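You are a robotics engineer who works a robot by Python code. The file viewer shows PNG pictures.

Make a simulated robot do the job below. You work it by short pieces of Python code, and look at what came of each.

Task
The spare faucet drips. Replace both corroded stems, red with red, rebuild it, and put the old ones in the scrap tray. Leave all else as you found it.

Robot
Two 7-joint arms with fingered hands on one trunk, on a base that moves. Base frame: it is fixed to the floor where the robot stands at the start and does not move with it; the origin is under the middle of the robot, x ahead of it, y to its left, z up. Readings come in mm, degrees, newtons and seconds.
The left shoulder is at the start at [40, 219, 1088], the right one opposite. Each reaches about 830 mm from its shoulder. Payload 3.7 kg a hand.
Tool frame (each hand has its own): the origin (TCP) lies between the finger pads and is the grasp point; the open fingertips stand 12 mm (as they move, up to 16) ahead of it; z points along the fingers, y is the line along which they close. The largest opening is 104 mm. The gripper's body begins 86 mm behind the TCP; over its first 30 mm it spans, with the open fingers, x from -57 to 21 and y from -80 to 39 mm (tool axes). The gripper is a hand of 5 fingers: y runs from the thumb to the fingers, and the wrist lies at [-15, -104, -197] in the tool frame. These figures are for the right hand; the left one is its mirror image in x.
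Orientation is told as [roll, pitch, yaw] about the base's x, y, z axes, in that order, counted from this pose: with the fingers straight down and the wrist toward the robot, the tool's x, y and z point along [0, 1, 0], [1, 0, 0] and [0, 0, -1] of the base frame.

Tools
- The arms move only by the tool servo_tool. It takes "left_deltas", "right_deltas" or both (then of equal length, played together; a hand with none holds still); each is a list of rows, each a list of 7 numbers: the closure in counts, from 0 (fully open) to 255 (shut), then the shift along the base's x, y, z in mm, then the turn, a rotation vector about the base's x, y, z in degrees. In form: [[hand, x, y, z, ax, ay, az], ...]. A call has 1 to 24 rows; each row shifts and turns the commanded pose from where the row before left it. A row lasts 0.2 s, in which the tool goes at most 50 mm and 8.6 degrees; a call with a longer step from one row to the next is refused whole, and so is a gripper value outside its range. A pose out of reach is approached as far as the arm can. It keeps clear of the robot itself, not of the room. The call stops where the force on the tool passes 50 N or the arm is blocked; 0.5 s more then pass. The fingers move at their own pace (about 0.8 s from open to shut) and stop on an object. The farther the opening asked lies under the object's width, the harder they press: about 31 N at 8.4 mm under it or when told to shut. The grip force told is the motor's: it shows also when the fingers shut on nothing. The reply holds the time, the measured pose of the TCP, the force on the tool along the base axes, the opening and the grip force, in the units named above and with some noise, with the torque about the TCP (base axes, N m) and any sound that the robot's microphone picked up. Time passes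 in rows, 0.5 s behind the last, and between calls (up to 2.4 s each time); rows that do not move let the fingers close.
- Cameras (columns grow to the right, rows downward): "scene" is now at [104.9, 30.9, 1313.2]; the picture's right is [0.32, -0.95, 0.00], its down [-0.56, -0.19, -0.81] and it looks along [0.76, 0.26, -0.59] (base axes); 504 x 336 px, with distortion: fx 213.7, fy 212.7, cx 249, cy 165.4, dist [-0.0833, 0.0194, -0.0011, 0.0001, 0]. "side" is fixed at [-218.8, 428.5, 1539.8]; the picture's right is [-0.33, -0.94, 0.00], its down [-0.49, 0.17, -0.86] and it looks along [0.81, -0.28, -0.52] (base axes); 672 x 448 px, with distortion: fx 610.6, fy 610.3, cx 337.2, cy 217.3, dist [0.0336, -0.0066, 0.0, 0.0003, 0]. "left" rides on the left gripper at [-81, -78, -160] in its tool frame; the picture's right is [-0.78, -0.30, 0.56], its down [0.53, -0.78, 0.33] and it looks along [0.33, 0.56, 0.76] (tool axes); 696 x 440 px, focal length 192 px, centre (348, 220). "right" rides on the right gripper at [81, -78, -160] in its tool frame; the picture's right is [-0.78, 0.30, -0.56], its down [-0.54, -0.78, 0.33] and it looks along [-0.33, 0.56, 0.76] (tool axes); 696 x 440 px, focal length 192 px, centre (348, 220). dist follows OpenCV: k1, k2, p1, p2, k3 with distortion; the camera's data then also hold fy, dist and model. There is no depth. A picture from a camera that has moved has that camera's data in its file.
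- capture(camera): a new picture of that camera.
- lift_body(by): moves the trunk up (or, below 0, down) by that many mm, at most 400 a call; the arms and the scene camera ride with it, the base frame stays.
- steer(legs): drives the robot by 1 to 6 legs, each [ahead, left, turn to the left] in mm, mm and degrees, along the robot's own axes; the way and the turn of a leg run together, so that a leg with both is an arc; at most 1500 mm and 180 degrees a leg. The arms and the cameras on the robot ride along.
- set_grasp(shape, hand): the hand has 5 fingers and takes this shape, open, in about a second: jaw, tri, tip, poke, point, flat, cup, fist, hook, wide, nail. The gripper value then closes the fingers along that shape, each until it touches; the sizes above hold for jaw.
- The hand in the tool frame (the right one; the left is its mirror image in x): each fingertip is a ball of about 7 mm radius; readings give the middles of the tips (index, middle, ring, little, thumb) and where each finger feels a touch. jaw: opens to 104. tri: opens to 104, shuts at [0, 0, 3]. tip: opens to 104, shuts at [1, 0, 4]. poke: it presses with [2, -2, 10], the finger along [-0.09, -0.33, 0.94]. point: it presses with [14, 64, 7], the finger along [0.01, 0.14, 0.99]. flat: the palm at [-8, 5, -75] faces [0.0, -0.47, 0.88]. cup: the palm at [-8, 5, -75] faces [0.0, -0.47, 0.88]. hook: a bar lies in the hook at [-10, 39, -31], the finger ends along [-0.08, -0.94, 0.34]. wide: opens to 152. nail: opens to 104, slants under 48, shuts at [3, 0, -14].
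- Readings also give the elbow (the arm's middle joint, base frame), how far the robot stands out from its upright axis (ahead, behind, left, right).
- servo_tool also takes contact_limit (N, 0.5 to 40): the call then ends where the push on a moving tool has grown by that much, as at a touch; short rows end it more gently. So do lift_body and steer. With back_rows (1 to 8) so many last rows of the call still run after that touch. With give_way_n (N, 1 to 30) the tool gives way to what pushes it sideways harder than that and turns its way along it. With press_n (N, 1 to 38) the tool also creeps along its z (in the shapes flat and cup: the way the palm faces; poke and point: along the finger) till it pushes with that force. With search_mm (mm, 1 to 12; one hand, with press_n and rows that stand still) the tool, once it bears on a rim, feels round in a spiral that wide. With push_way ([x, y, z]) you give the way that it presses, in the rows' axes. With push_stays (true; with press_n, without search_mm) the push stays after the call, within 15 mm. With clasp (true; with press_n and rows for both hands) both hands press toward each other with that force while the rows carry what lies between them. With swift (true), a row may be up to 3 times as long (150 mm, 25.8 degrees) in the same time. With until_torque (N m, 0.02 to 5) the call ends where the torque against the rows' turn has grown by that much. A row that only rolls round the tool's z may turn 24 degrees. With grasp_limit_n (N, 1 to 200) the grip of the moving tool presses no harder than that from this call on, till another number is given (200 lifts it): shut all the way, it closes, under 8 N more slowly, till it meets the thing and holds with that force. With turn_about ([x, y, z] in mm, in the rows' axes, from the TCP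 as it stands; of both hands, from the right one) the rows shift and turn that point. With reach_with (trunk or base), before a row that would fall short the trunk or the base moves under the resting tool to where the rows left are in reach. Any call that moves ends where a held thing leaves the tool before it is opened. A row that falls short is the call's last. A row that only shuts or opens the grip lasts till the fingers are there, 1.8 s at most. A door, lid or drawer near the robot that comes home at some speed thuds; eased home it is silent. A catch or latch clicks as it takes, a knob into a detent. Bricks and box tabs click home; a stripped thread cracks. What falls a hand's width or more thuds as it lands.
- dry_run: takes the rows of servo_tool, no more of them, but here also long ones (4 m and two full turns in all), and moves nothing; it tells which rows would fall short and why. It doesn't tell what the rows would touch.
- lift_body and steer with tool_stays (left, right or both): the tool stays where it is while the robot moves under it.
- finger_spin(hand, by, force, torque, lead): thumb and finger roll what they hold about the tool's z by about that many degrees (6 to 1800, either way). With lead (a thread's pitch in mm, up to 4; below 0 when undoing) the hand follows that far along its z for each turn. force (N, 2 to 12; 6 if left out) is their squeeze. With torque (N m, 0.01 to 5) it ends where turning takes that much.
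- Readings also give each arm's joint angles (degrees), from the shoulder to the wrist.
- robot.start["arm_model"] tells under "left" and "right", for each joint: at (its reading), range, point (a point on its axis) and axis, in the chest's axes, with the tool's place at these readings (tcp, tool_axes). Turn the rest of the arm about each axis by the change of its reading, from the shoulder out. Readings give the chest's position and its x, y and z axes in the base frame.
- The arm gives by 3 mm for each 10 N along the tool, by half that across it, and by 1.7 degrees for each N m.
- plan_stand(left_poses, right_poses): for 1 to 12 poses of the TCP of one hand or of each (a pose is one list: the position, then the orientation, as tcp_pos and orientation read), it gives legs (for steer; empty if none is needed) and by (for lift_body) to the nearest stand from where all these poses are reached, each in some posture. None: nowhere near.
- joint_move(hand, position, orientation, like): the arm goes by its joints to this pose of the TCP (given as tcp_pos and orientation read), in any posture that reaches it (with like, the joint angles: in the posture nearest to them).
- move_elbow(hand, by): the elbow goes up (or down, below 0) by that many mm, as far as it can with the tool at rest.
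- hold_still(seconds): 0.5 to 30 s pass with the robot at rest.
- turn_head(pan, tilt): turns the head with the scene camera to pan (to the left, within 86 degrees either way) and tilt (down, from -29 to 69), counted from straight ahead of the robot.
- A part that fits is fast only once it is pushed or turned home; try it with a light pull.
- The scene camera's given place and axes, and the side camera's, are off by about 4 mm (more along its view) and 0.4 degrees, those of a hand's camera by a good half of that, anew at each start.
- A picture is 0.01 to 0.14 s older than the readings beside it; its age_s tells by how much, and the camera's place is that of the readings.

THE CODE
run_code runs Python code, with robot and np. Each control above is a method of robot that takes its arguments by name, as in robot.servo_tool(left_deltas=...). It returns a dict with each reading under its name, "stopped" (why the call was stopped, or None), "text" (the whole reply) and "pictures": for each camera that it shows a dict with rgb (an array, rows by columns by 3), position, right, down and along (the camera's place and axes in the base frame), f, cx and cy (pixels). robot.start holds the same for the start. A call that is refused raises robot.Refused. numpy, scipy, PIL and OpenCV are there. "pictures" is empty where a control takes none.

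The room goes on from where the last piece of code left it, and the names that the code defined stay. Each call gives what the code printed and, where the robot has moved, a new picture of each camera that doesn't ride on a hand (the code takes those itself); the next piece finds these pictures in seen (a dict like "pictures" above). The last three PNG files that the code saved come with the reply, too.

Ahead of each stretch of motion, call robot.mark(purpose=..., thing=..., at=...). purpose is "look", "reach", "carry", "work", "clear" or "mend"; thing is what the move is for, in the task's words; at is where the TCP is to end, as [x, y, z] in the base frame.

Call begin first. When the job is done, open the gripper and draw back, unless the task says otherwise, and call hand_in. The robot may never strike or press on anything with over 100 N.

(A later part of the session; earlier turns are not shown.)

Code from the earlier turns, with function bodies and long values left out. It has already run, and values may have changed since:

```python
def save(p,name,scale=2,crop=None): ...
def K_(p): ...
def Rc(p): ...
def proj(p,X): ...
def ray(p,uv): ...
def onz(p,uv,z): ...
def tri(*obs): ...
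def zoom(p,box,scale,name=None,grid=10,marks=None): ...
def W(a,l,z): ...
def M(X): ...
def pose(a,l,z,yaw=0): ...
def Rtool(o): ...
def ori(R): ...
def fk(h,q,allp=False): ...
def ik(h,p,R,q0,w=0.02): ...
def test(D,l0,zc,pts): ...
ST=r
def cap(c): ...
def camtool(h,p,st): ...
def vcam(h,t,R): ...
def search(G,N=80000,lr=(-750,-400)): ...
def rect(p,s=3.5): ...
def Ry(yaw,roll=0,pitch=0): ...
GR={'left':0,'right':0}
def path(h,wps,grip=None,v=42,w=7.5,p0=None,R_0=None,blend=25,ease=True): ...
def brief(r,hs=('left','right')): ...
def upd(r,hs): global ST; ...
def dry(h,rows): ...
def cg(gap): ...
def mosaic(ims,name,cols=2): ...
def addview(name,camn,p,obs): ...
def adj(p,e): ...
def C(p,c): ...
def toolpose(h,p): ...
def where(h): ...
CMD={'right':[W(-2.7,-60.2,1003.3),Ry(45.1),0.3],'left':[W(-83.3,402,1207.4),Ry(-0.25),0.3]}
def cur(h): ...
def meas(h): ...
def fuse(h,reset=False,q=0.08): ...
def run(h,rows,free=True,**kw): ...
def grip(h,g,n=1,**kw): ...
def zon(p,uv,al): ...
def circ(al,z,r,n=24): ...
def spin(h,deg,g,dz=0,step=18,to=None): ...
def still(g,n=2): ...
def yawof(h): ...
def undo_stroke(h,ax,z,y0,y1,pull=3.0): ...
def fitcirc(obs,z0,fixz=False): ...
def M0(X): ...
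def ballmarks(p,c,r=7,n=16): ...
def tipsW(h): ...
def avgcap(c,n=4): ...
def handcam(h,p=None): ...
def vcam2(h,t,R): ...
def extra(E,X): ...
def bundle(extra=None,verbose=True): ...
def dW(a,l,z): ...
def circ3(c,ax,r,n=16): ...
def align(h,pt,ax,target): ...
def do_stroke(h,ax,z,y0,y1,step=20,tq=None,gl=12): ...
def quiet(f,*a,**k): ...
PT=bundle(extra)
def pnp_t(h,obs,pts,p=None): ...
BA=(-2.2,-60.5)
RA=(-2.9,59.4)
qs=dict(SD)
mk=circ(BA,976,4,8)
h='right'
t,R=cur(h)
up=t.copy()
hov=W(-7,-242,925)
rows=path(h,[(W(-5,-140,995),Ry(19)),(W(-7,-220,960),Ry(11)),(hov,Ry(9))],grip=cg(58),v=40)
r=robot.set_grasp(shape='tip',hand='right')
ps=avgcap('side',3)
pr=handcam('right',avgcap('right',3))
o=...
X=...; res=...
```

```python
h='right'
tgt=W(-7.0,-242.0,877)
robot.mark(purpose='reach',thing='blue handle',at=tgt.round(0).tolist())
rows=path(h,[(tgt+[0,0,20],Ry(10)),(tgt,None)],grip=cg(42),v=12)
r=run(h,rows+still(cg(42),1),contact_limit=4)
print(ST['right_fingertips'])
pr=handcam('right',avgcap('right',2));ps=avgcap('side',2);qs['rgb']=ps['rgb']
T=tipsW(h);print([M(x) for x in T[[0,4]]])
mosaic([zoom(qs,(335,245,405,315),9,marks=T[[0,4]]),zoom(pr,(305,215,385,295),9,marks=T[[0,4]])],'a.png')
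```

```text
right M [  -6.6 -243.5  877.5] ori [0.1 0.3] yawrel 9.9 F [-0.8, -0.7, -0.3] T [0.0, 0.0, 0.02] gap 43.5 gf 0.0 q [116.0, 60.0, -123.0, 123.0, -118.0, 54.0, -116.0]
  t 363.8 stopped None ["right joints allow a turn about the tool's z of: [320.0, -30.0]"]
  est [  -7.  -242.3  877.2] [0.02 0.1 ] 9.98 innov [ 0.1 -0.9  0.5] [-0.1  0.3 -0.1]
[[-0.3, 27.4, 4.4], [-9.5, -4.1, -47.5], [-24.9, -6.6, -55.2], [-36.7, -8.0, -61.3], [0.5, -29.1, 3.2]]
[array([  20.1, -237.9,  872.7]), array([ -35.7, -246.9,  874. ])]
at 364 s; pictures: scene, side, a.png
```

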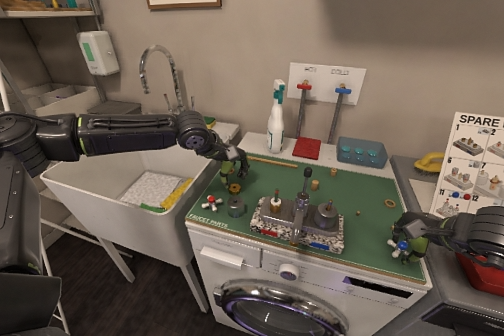

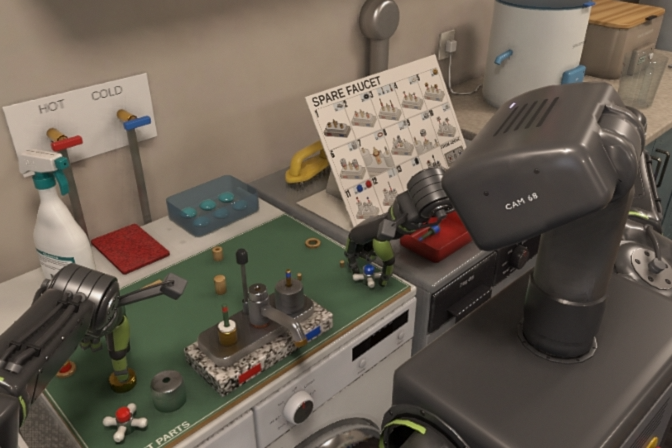

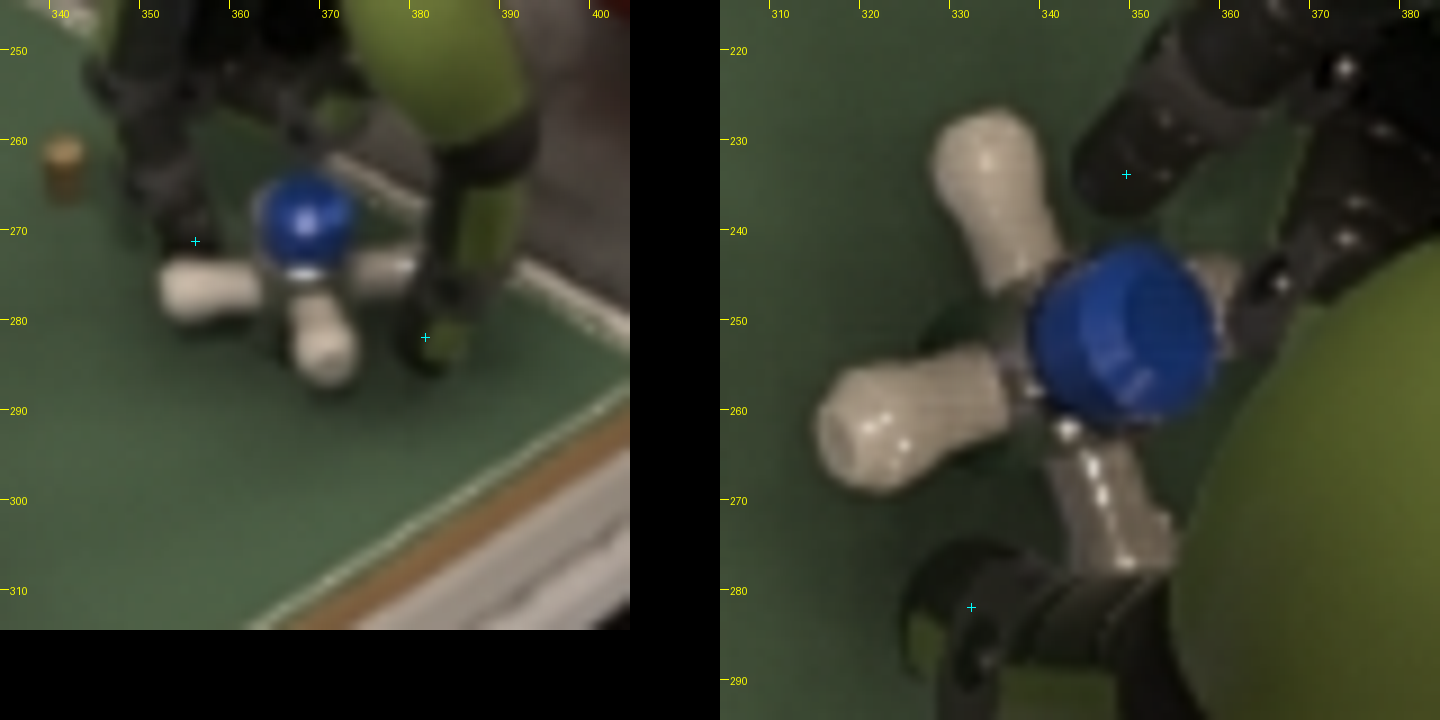

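```python
h='right'
r=grip(h,255,2,grasp_limit_n=10)
pr0=handcam('right',avgcap('right',2))
t,R=cur(h)
hov=W(BA[0],BA[1],999)
robot.mark(purpose='carry',thing='blue handle',at=W(*BA,975).round(0).tolist())
if 12<ST['right_opening']<30 if 'right_opening' in ST else True:
    rows=path(h,[(t+[0,0,12],None)],v=6,ease=False)
    rows+=path(h,[(t+[0,0,70],Ry(16)),(W(-4,-170,1000),Ry(32)),(W(-2.5,-90,1006),Ry(43)),(hov,Ry(45))],v=34,p0=t+[0,0,12],R_0=R)
    r=run(h,rows+still(255,1))
pr=handcam('right',avgcap('right',3));ps=avgcap('side',3);qs['rgb']=ps['rgb']
mk=np.vstack([circ(BA,976,4,8),W(*BA,987.5+24)[None]])
mosaic([zoom(qs,(255,225,325,305),9,marks=mk),zoom(pr,(305,215,385,295),9,marks=mk)],'a.png')
zoom(pr0,(305,215,385,295),9,'b.png')
```

```text
right M [  -7.4 -244.   876.4] ori [0.1 0.3] yawrel 9.9 F [0.0, -1.4, -0.7] T [0.04, -0.03, 0.01] gap 20.2 gf 9.9 q [116.0, 60.0, -123.0, 123.0, -118.0, 54.0, -116.0]
  t 365.7 stopped None ['left_mean force: [-0.1, -0.06, -0.22]', 'right_mean force: [-0.02, 0.03, 0.0]', 'right_touch: [[0.9, 10.8, 2.4], -, -, -, [-0.1, -12.5, 2.7]]', "right joints allow a turn about the tool's z of: [320.0, -30.0]"]
  cmd [  -7.  -242.3  877.2] meas [  -7.2 -244.   876.7]
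right M [-6.0000e-01 -6.0800e+01  1.0013e+03] ori [ 0.3 -0.2] yawrel 45.3 F [1.1, 0.5, -0.6] T [0.01, -0.01, 0.0] gap 18.2 gf 10.2 q [121.0, 36.0, -107.0, 108.0, -82.0, 51.0, -152.0]
  t 369.1 stopped None ['right_touch: [[1.3, 10.4, 4.2], -, -, -, [0.7, -11.2, 2.2]]', "right joints allow a turn about the tool's z of: [190.0, -10.0]"]
  est [ -1.6 -60.6 999.6] [ 0.08 -0.09] 45.07 innov [ 1.6 -0.3  1.8] [0.3 0.1 0.2]
at 369 s; pictures: scene, side, a.png, b.png
```

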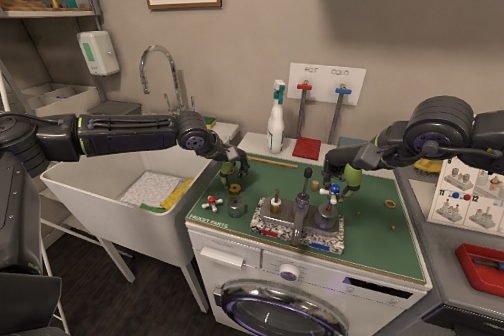

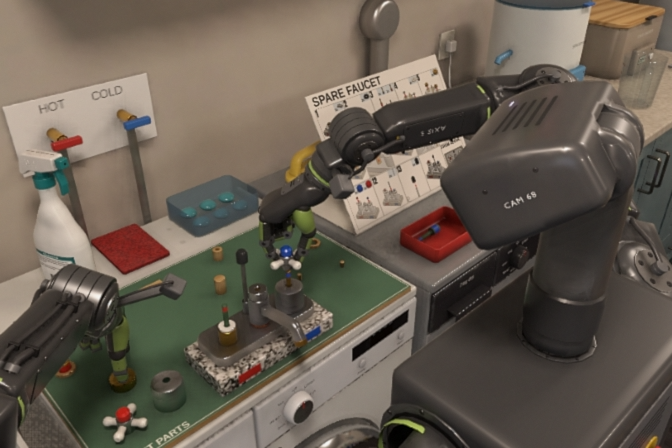

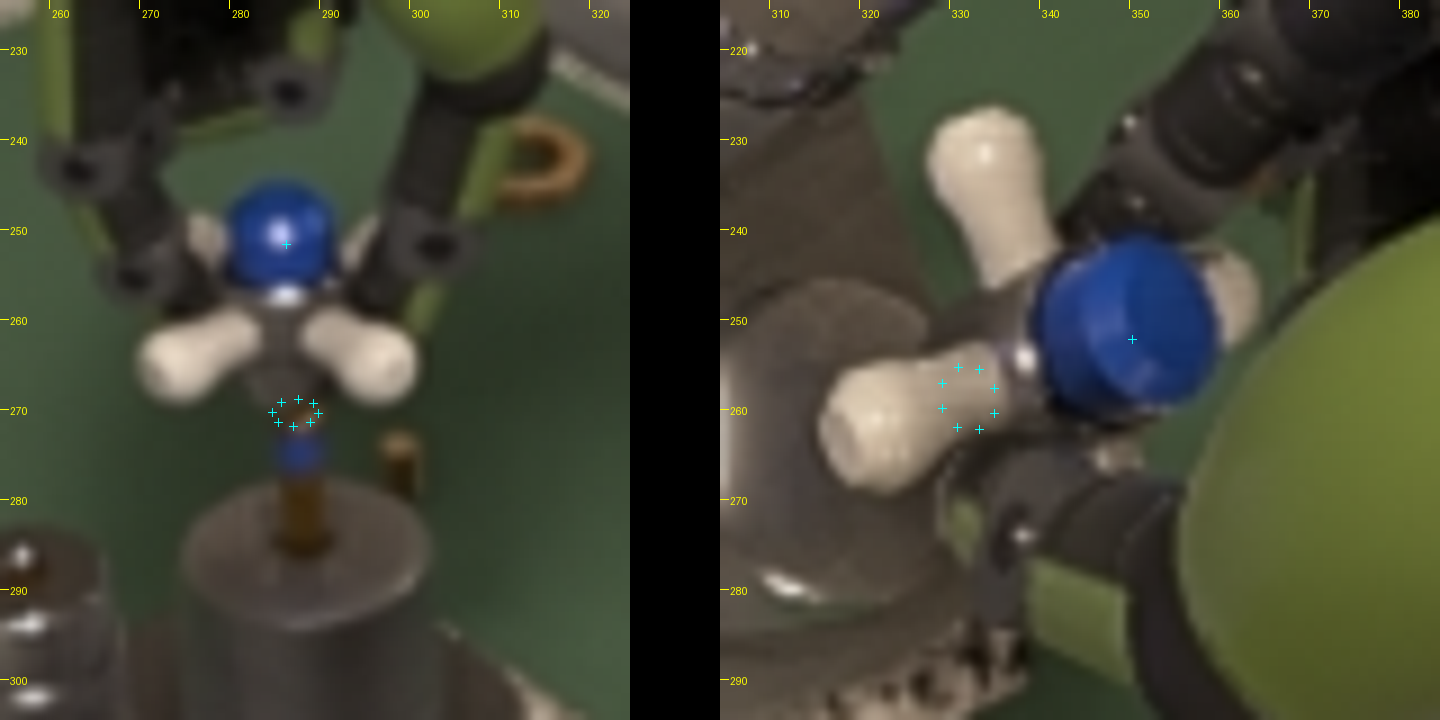

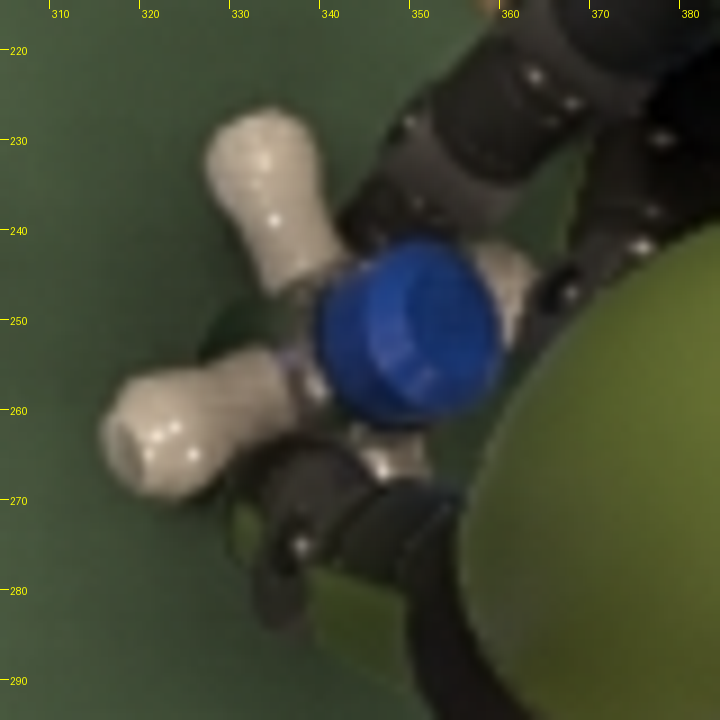

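```python
o={'c':((285.7,250.8),(349.7,250.8)),'L':((274.3,264.7),(334,232.4)),'N':((296.5,264.9),(322,262.2))}
P={}
for k,(a,b) in o.items():
    X,res=tri((qs,a),(pr,b));print(k,M(X),res);P[k]=X
for k in ['bc','bL','bN','bR','bF','ob']: print(k,M(PT[k]))
t,R=cur(h);print(M(t))
print(proj(qs,W(*BA,976)),proj(qs,W(*BA,985)))
```

```text
c [  -3.5  -58.8 1014. ] [[0.3, 0.3], [0.5, -0.4]]
L [ -3.4 -35.6 999.3] [[0.3, 0.3], [0.5, -0.4]]
N [-27.4 -59.8 999.5] [[0.4, 0.2], [0.5, -0.6]]
bc [ -2.2 -60.7 987.1]
bL [ -2.6 -36.9 973.7]
bN [-25.8 -61.  972. ]
bR [ -2.5 -84.7 972.9]
bF [ 21.9 -60.7 972.4]
ob [ -2.1 -60.7 976.1]
[ -1.6 -60.6 999.6]
[[287.3713187  270.35575768]] [[287.12479294 265.67804024]]
at 369 s; pictures: none, as the robot has not moved
```

```python
names=['nut','knob','pb','ph','s1','s2']
pts=np.array([PT[k] for k in names]+[W(*RA,976)])
uv=proj(pr,pts);print(dict(zip(names+['or'],uv.round(1).tolist())))
ims=[]
for k,X,(u,v) in zip(names+['or'],pts,uv):
    if 15<u<680 and 15<v<425: ims.append(zoom(pr,(int(u)-14,int(v)-14,int(u)+14,int(v)+14),12,marks=X[None],grid=5))
mosaic(ims,'a.png',4)
zoom(qs,(272,250,302,282),24,'b.png',marks=np.vstack([circ(BA,976,4,8),circ(BA,987,7,12)]),grid=5)
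```

```text
{'nut': [313.7, 209.9], 'knob': [356.2, 192.0], 'pb': [370.5, 228.1], 'ph': [403.9, 243.9], 's1': [369.8, 367.4], 's2': [362.3, 306.5], 'or': [299.1, 163.6]}
at 369 s; pictures: a.png, b.png
```

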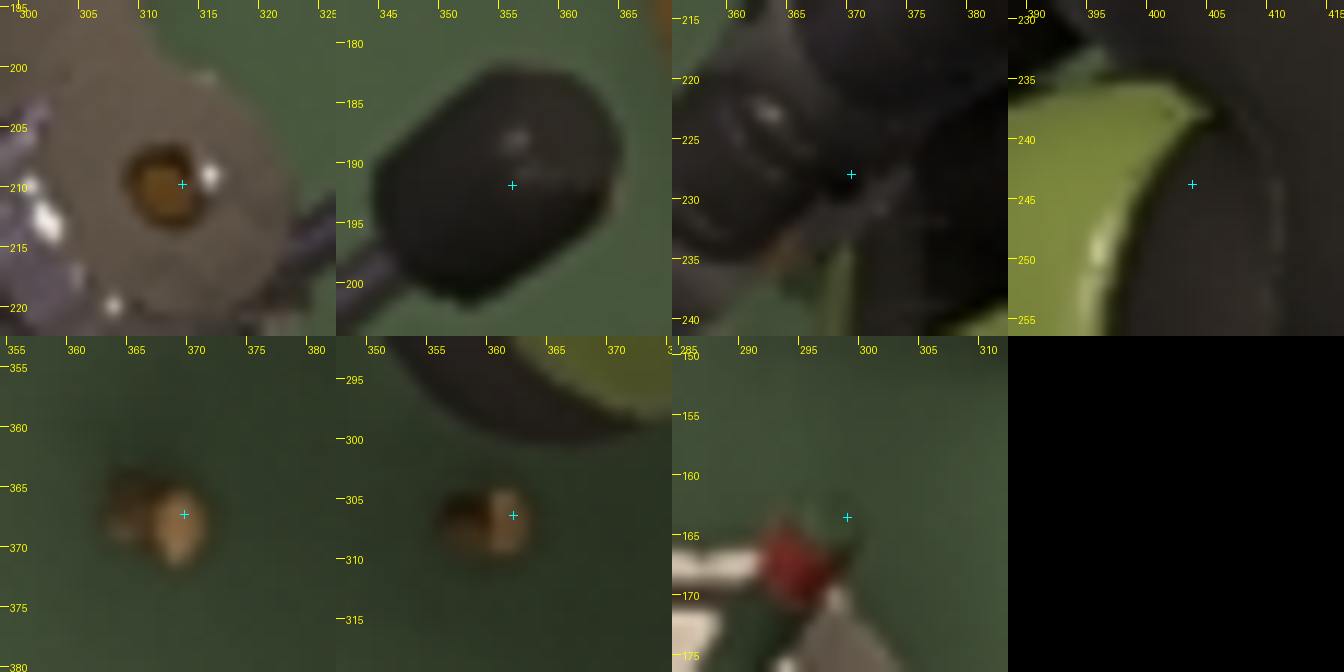

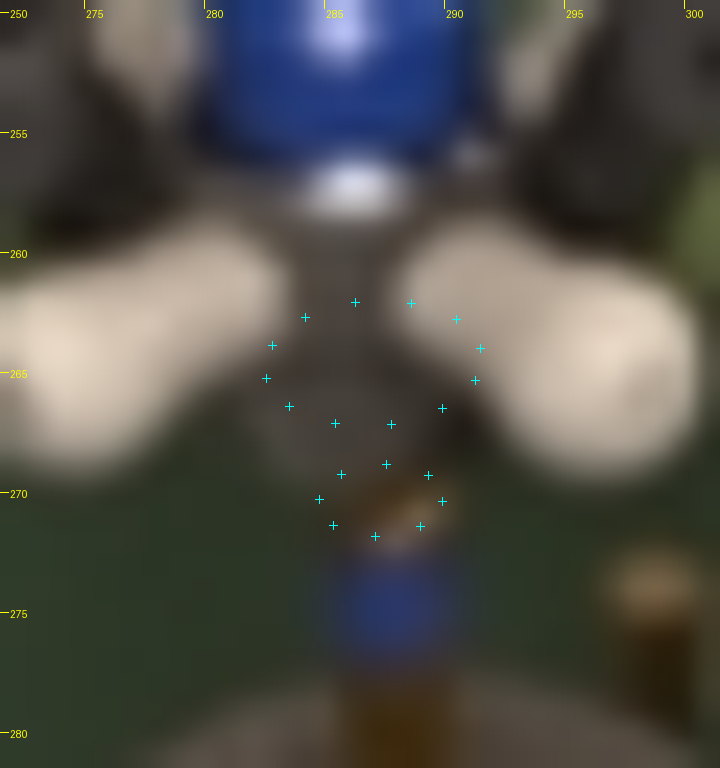

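```python
x=pnp_t(h,[(312.4,210.1),(355.0,191.8),(369.3,368.4),(361.6,306.9)],np.array([PT[k] for k in ['nut','knob','s1','s2']]))
t,R=cur(h);q=C(vcam2(h,t+x,R),h)
for k,(a,b) in o.items():
    X,res=tri((qs,a),(q,b));print(k,M(X),res);P[k]=X
print(M(t+x))
```

```text
shift [ 1.64  0.   -0.11] res [ 0.2 -0.1  0.2  0.2 -0.1 -0.3  0.   0. ]
c [  -2.5  -59.1 1013.9] [[0.0, 0.0], [0.0, -0.0]]
L [ -2.4 -35.9 999.1] [[0.0, 0.0], [0.0, -0.0]]
N [-26.2 -60.  999.1] [[0.1, 0.0], [0.1, -0.1]]
[ -0.  -60.6 999.5]
at 369 s; pictures: none, as the robot has not moved
```

```python
t,R=cur(h)
d=dW(-0.5,-1.1,-7)
rows=[[255,*(d/2).tolist(),0,0,0]]*2+[[255,0,0,-1.2,0,0,0]]*5+[[255,0,0,-2,0,0,0]]*5+[[255,0,0,-1.0,0,0,0]]*6
r=run(h,rows,free=False,contact_limit=3)
pr=handcam('right',avgcap('right',3));ps=avgcap('side',3);qs['rgb']=ps['rgb']
mk=np.array([PT[k] for k in ['bc','bL','bN']])
mosaic([zoom(qs,(255,235,325,315),9,marks=mk),zoom(pr,(305,215,385,295),9,marks=mk)],'a.png')
```

```text
Traceback (most recent call last):
  File "code94", line 4, in <module>
    rows=[[255,*(d/2).tolist(),0,0,0]]*2+[[255,0,0,-1.2,0,0,0]]*5+[[255,0,0,-2,0,0,0]]*5+[[255,0,0,-1.0,0,0,0]]*6
                 ~^~
TypeError: unsupported operand type(s) for /: 'list' and 'int'
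at 369 s; pictures: none, as the robot has not moved
```

```python
t,R=cur(h)
d=np.array(dW(-0.5,-1.1,-7))
rows=[[255,*(d/2).tolist(),0,0,0]]*2+[[255,0,0,-1.2,0,0,0]]*5+[[255,0,0,-2,0,0,0]]*5+[[255,0,0,-1.0,0,0,0]]*6
r=run(h,rows,free=False,contact_limit=3)
pr=handcam('right',avgcap('right',3));ps=avgcap('side',3);qs['rgb']=ps['rgb']
mk=np.array([PT[k] for k in ['bc','bL','bN']])
mosaic([zoom(qs,(255,235,325,315),9,marks=mk),zoom(pr,(305,215,385,295),9,marks=mk)],'a.png')
```

```text
right M [ -1.3 -62.4 974.1] ori [ 0.3 -0.3] yawrel 45.3 F [1.0, 2.7, 0.5] T [0.02, 0.02, 0.02] gap 18.9 gf 9.9 q [119.0, 36.0, -110.0, 110.0, -86.0, 47.0, -149.0]
  t 373.0 stopped stopped in row 17 (right hand): the force on the tool changed by as much as was asked; the commanded pose now lies on the row's line, as far along as the tool got ['right_touch: [[1.6, 11.0, 3.5], -, -, -, [0.8, -10.7, 1.8]]', "right joints allow a turn about the tool's z of: [350.0, -10.0]", "stopped in row 17 (right hand): the force on the tool changed by as much as was asked; the commanded pose now lies on the row's line, as far along as the tool got"]
  est [ -1.4 -62.3 974.6] [ 0.23 -0.31] 45.2 innov [ 0.7 -0.6  4.1] [0.3 0.1 0.1]
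at 373 s; pictures: scene, side, a.png
```

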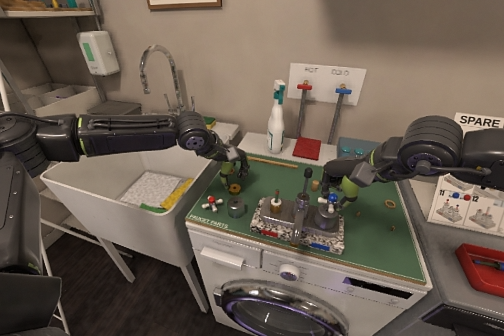

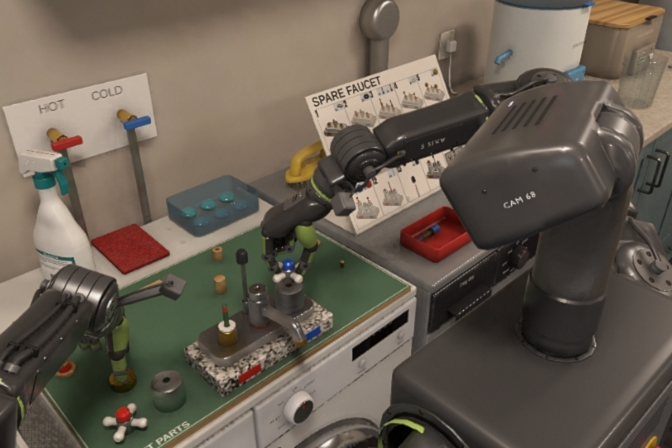

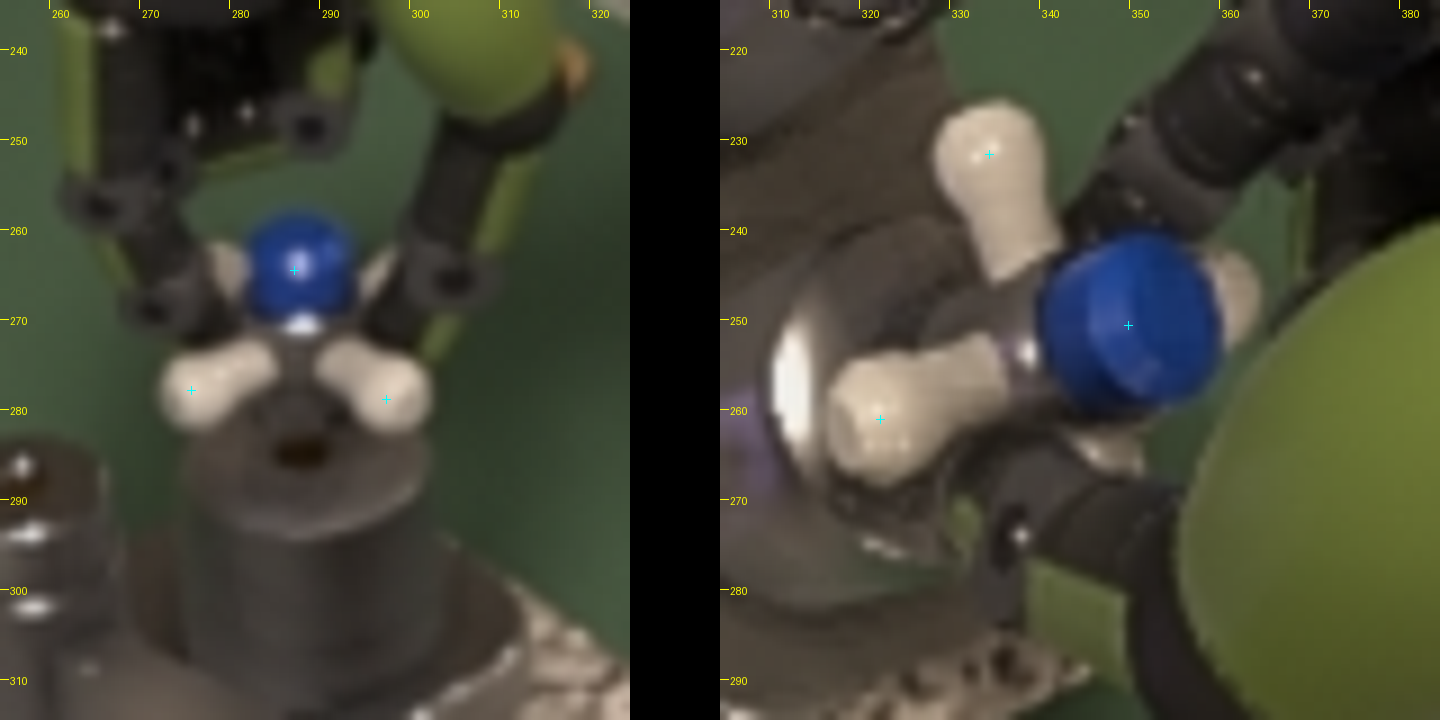

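```python
t,R=cur(h)
robot.mark(purpose='work',thing='blue handle',at=(t+[0,0,-2]).round(0).tolist())
rows=[[255,*dW(0.1,0.3,-0.9),0,0,0]]*2+[[255,0,0,-0.7,0,0,0]]*3
r=run(h,rows,free=False,contact_limit=5)
pr=handcam('right',avgcap('right',3));ps=avgcap('side',3);qs['rgb']=ps['rgb']
mosaic([zoom(qs,(255,235,325,315),9,marks=mk),zoom(pr,(305,215,385,295),9,marks=mk)],'a.png')
```

```text
right M [ -2. -61. 975.] ori [ 0.3 -0.2] yawrel 45.3 F [0.7, -0.7, 2.1] T [0.03, 0.01, -0.04] gap 18.3 gf 10.5 q [119.0, 36.0, -109.0, 109.0, -86.0, 48.0, -149.0]
  t 374.4 stopped stopped in row 4 (right hand): the force on the tool changed by as much as was asked; the commanded pose now lies on the row's line, as far along as the tool got ['right_touch: [[1.9, 11.3, 3.4], -, -, -, [0.1, -11.9, 1.8]]', "right joints allow a turn about the tool's z of: [350.0, -10.0]", "stopped in row 4 (right hand): the force on the tool changed by as much as was asked; the commanded pose now lies on the row's line, as far along as the tool got"]
  est [ -1.4 -61.3 974.7] [ 0.21 -0.25] 45.26 innov [-0.1  0.4  4. ] [-0.1  0.   0.1]
at 374 s; pictures: scene, side, a.png
```

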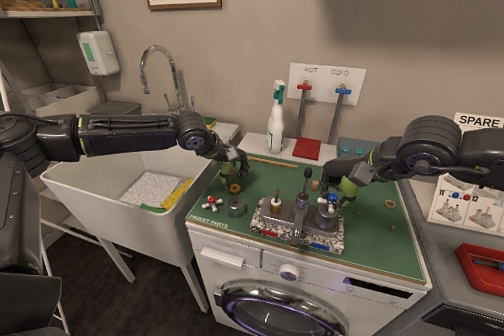

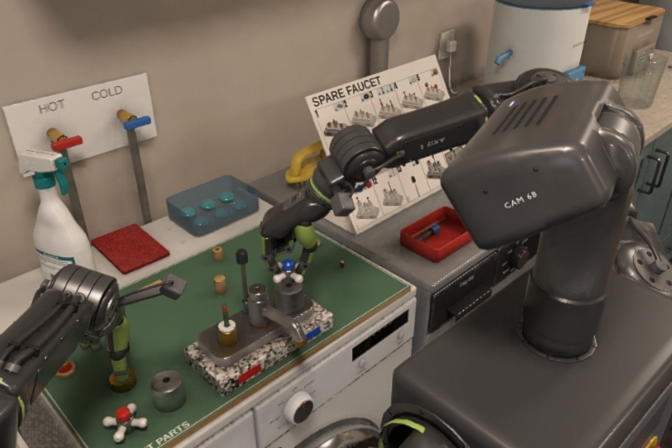

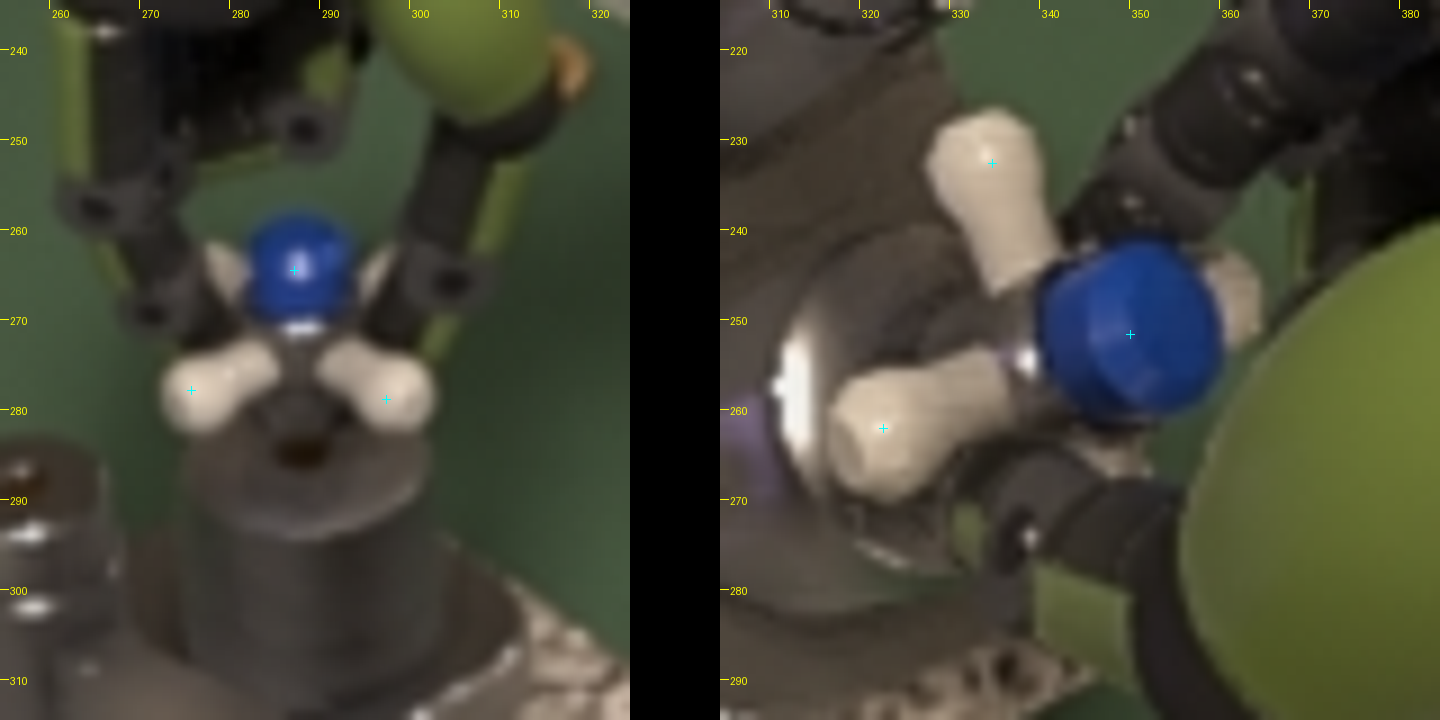

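```python
h='right';t,R=cur(h)
park=W(-25,-105,1055)
robot.mark(purpose='clear',thing='blue handle',at=park.round(0).tolist())
rows=[[cg(30),0,0,0.5,0,0,0],[cg(42),0,0,0,0,0,0]]
rows+=path(h,[(t+[0,0,45],None),(park,Ry(55))],grip=cg(46),v=24,p0=t+[0,0,.5],R_0=R)
r=run(h,rows)
r=robot.set_grasp(shape='tri',hand='right');upd(r,['right']);GR['right']=0
h='left';t,R=cur(h)
tgt=W(RA[0],RA[1],941)
robot.mark(purpose='reach',thing='white washer on the old red stem',at=tgt.round(0).tolist())
rows=path(h,[(W(60,180,965),Ry(-20)),(W(12,90,1000),Ry(-16)),(W(*RA,998),Ry(-15)),(W(*RA,956),None)],grip=cg(36),v=30)
r=run(h,rows+still(cg(36),2))
pl=handcam('left',avgcap('left',3));ps=avgcap('side',3);qs['rgb']=ps['rgb']
T=tipsW(h);print([M(x) for x in T[[0,1,4]]],ST['left_fingertips'])
mk=np.vstack([circ(RA,937.5,12.75),circ(RA,976,4,8),T[[0,1,4]]])
mosaic([zoom(qs,(190,285,270,365),9,marks=mk),zoom(pl,(320,210,400,295),9,marks=mk)],'a.png')
zoom(qs,(255,235,325,315),9,'b.png',marks=np.array([PT[k] for k in ['bc','bL','bN','bR','bF']]))
```

```text
right M [ -25.1 -107.2 1053.4] ori [0.1 0.2] yawrel 54.9 F [0.1, -0.5, -0.6] T [-0.01, 0.0, -0.01] gap 45.8 gf 0.1 q [122.0, 44.0, -99.0, 107.0, -69.0, 60.0, -172.0]
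  t 377.5 stopped None ["right joints allow a turn about the tool's z of: [200.0, 0.0]"]
  est [ -24.7 -105.7 1054.5] [0.02 0.08] 54.94 innov [ 0.5 -1.4 -1. ] [-0.1  0.1 -0.1]
right M [ -25.1 -107.  1053.4] ori [0.1 0.2] yawrel 54.8 F [0.6, 1.5, 1.2] T [0.03, 0.02, -0.04] gap 95.1 gf 0.0 q [122.0, 44.0, -99.0, 107.0, -69.0, 60.0, -172.0]
  t 378.4 stopped None []
left M [ -1.9  60.9 956.5] ori [0. 0.] yawrel -15.0 F [0.6, -0.6, -0.2] T [0.0, 0.02, 0.01] gap 36.2 gf 0.2 q [121.0, 36.0, -112.0, 118.0, 74.0, -61.0, 73.0]
  t 381.1 stopped None ['left_mean force: [0.51, -0.44, 0.09]', 'right_mean force: [-0.05, 0.04, -0.46]', "left joints allow a turn about the tool's z of: [210.0, -90.0]"]
  est [ -2.6  60.  956. ] [0.04 0.02] -14.98 innov [ 0.7  1.4 -0.1] [0.1 0.1 0. ]
[array([ 19.9,  45.6, 951.8]), array([ 23.8,  62. , 952. ]), array([-26.9,  66.5, 952.8])] [[-8.1, 25.5, 4.1], [8.8, 25.0, 4.0], [25.1, -6.6, -55.2], [35.9, -8.6, -61.8], [0.0, -25.1, 3.2]]
at 384 s; pictures: scene, side, a.png, b.png
```

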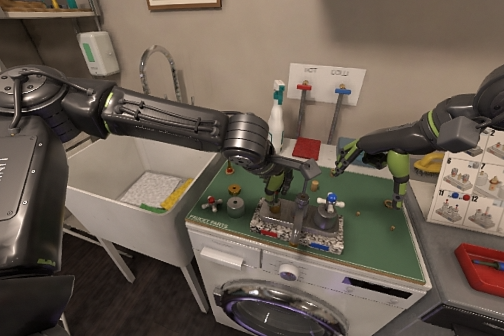

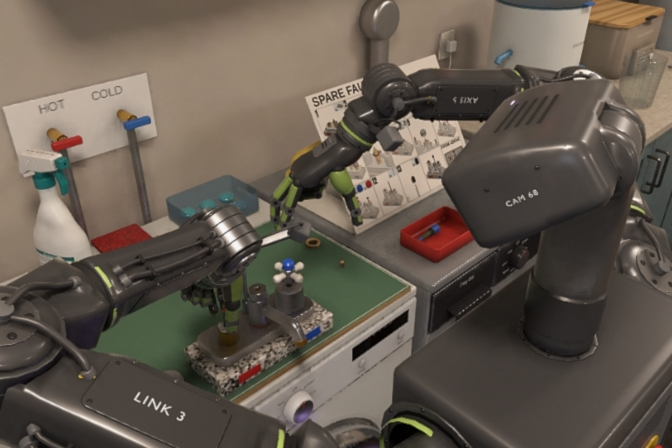

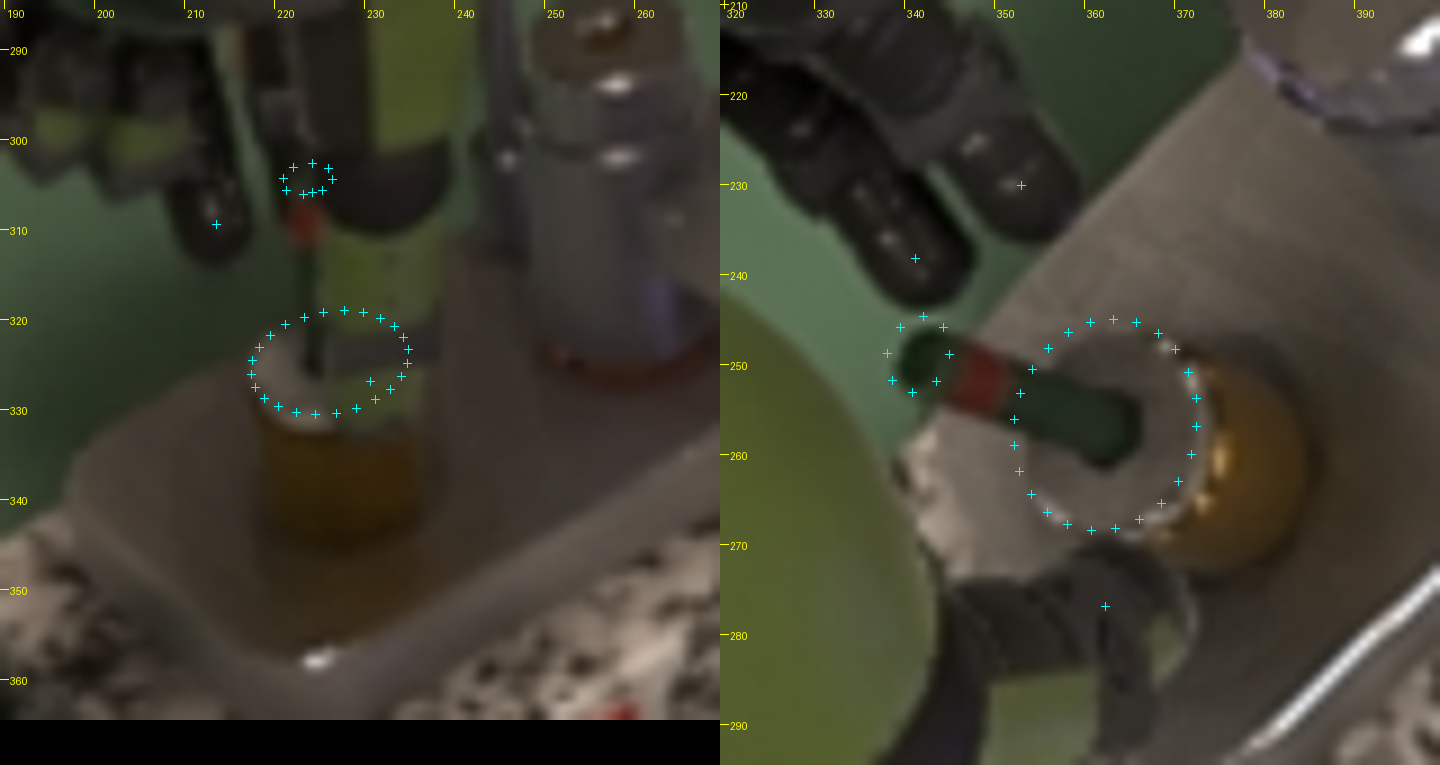

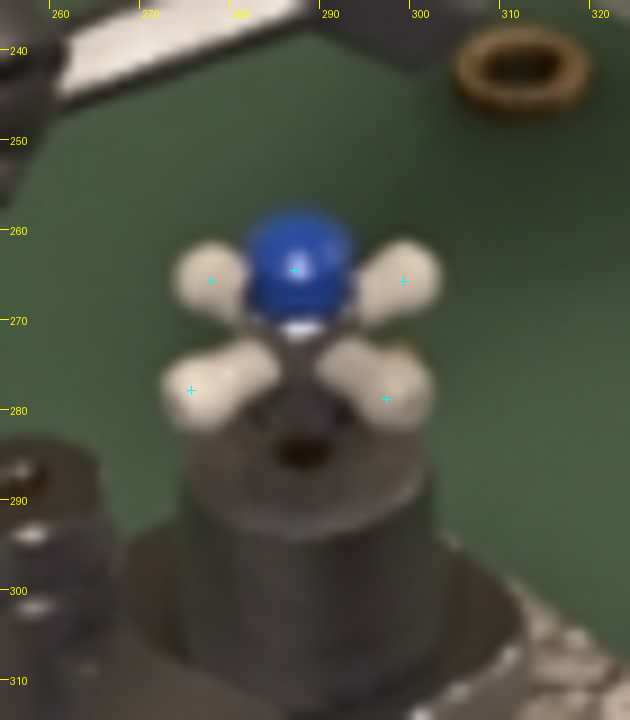

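```python
def lm(p,names,extra=[],name='a.png',rad=14):
    pts=np.array([PT[k] for k in names]+list(extra));uv=proj(p,pts);ims=[]
    for k,X,(u,v) in zip(names+['x%d'%i for i in range(len(extra))],pts,uv):
        if rad<u<696-rad and rad<v<440-rad:
            print(k,round(u,1),round(v,1));ims.append(zoom(p,(int(u)-rad,int(v)-rad,int(u)+rad,int(v)+rad),12,marks=X[None],grid=5))
    mosaic(ims,name,4)
lm(pl,['nut','knob','bc','pb','ph','s1','s2','rs'],[W(*RA,937.5)])
```

```text
nut 387.8 203.3
knob 343.2 160.4
bc 435.5 139.2
pb 361.7 157.3
ph 358.6 119.5
s1 520.7 69.1
s2 453.3 117.2
rs 249.1 265.1
x0 362.0 256.5
at 384 s; pictures: a.png
```

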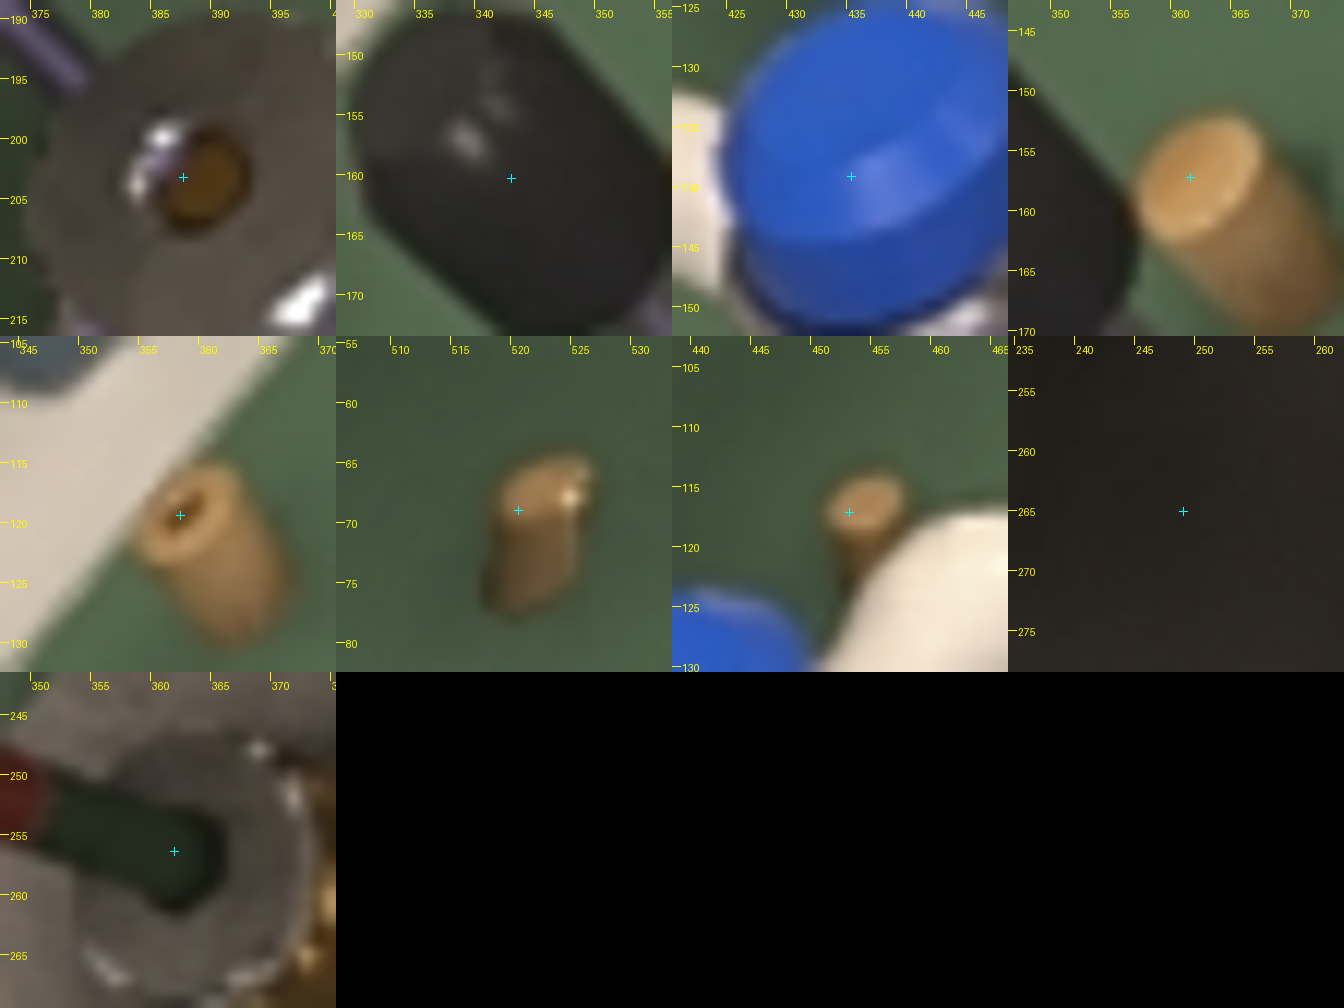

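```python
h='left'
x=pnp_t(h,[(388.7,203.5),(362.4,157.3),(358.9,119.3),(454.6,116.6),(362.6,257.3),(343.0,249.8)],np.array([PT['nut'],PT['pb'],PT['ph'],PT['s2'],W(*RA,937.5),W(*RA,976)]))
t,R=cur(h);print(M(t+x))
```

```text
shift [ 1.44  0.51 -0.32] res [ 0.4  0.1 -0.2 -0.   0.1  0.1 -0.3  0.4  0.3 -0.2 -0.6 -0.3]
[ -1.2  60.5 955.6]
at 384 s; pictures: none, as the robot has not moved
```

```python
h='left';t,R=cur(h);CMD[h][0]=t+x
tgt=W(-3.6,59.6,941.2)
rows=path(h,[(tgt,None)],grip=cg(32),v=6)
r=run(h,rows+still(cg(32),1),free=False,contact_limit=3)
pl=handcam('left',avgcap('left',3));ps=avgcap('side',3);qs['rgb']=ps['rgb']
T=tipsW(h);print([M(x) for x in T[[0,1,4]]],ST['left_fingertips'])
mk=np.vstack([circ(RA,937.5,12.75),circ(RA,976,4,8),T[[0,1,4]]])
mosaic([zoom(qs,(190,285,270,365),9,marks=mk),zoom(pl,(320,210,400,295),9,marks=mk)],'a.png')
lm(pl,['nut','pb','ph','s2'],name='b.png')
```

```text
left M [ -5.8  58.4 942. ] ori [0. 0.] yawrel -15.0 F [-0.3, -0.6, 0.0] T [0.01, 0.0, 0.01] gap 30.1 gf 0.1 q [119.0, 36.0, -113.0, 119.0, 71.0, -61.0, 75.0]
  t 386.8 stopped None ["left joints allow a turn about the tool's z of: [210.0, -80.0]"]
  cmd [ -3.6  59.6 941.2] meas [ -5.4  58.4 941.4]
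[array([ 16.9,  45. , 937.2]), array([ 21.8,  62.8, 937.6]), array([-25.8,  65.5, 938.4])] [[-8.8, 23.6, 4.0], [9.7, 23.7, 3.6], [25.1, -6.6, -55.2], [36.5, -7.6, -60.9], [0.0, -23.0, 2.8]]
nut 379.8 195.9
pb 356.8 152.1
ph 354.3 113.9
s2 451.0 109.4
at 389 s; pictures: scene, side, a.png, b.png
```

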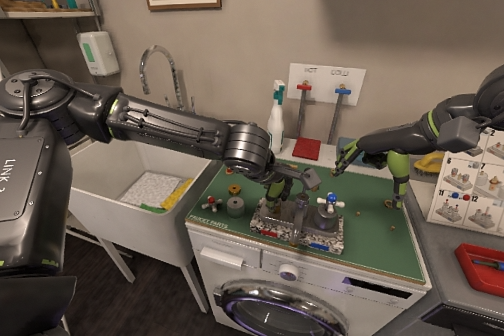

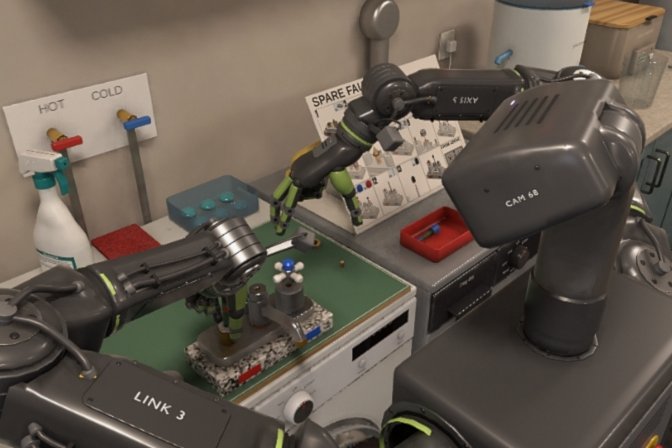

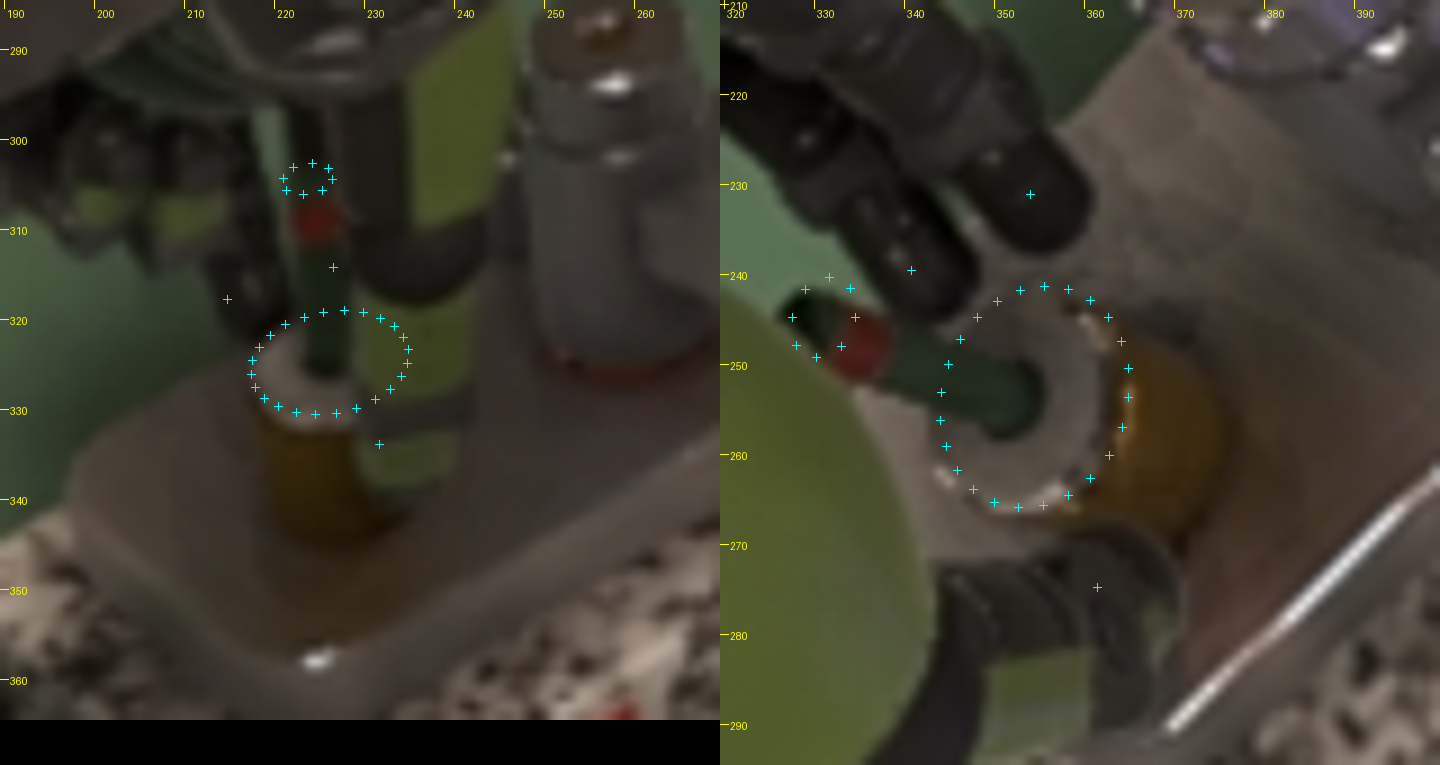

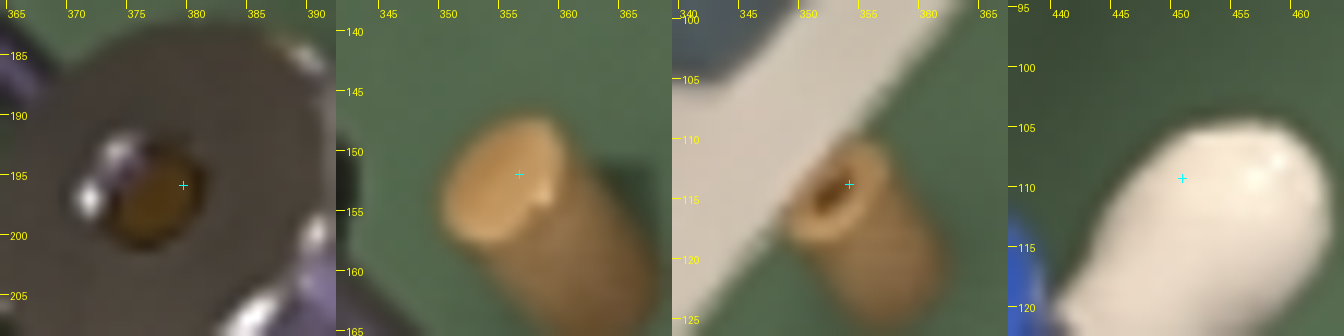

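```python
x=pnp_t(h,[(376.6,196.4),(355.2,152.5),(353.1,114.2),(351.3,254.2),(329.8,245.7)],np.array([PT['nut'],PT['pb'],PT['ph'],W(*RA,937.5),W(*RA,976)]))
t,R=cur(h);print(M(t+x))
r=robot.capture(camera='left');print(r.keys())
print({k:v for k,v in ST.items() if k not in('pictures','text')})
```

```text
shift [-0.9  -1.93 -0.64] res [ 0.6  0.3  0.3  0.   0.1  0.1  0.8 -0.3 -1.2 -0.3]
[ -4.5  57.7 940.6]
dict_keys(['stopped', 'text', 'taken', 'pictures'])
{'stopped': None, 'clock': 386.8, 'left_tcp_pos': [487.0, 349.7, 942.0], 'left_orientation': [0.0, 0.0, 9.2], 'left_force': [-0.3, -0.6, 0.0], 'left_torque': [0.01, 0.0, 0.01], 'left_finger_gap': 30.1, 'left_grasp_force': 0.1, 'left_shape': 'tri', 'left_fingertips': [[-8.8, 23.6, 4.0], [9.7, 23.7, 3.6], [25.1, -6.6, -55.2], [36.5, -7.6, -60.9], [0.0, -23.0, 2.8]], 'left_joint angles': [119.1, 36.1, -112.8, 119.1, 71.4, -61.0, 75.4], 'left_elbow': [187.2, 559.6, 1205.8], 'right_tcp_pos': [537.4, 190.5, 1053.4], 'right_orientation': [0.1, 0.2, 79.0], 'right_force': [0.7, -1.0, 0.0], 'right_torque': [0.04, 0.0, -0.01], 'right_finger_gap': 97.5, 'right_grasp_force': 0.1, 'right_shape': 'tri', 'right_fingertips': [[9.2, 59.5, 2.7], [-9.1, 59.4, 4.4], [-25.1, -7.1, -55.7], [-36.9, -8.0, -61.4], [0.2, -59.1, 1.6]], 'right_joint angles': [122.3, 44.3, -99.2, 106.8, -69.0, 59.9, -171.9], 'right_elbow': [492.8, -205.6, 1212.2], "left joints allow a turn about the tool's z of": [210.0, -80.0], 'trunk travel left (down, up)': [-322.0, 149.0], 'robot x, y, heading': [93.5, 85.2, 24.0], 'stands out': [527.0, 388.0, 463.0, 495.0], 'chest position': [97.1, 89.0, 1084.6], 'chest axes': [[0.9136, 0.4066, -0.0018], [-0.4066, 0.9136, 0.0002], [0.0017, 0.0005, 1.0]], 'head pan, tilt': [18.6, 36.3]}
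at 391 s; pictures: none, as the robot has not moved
```

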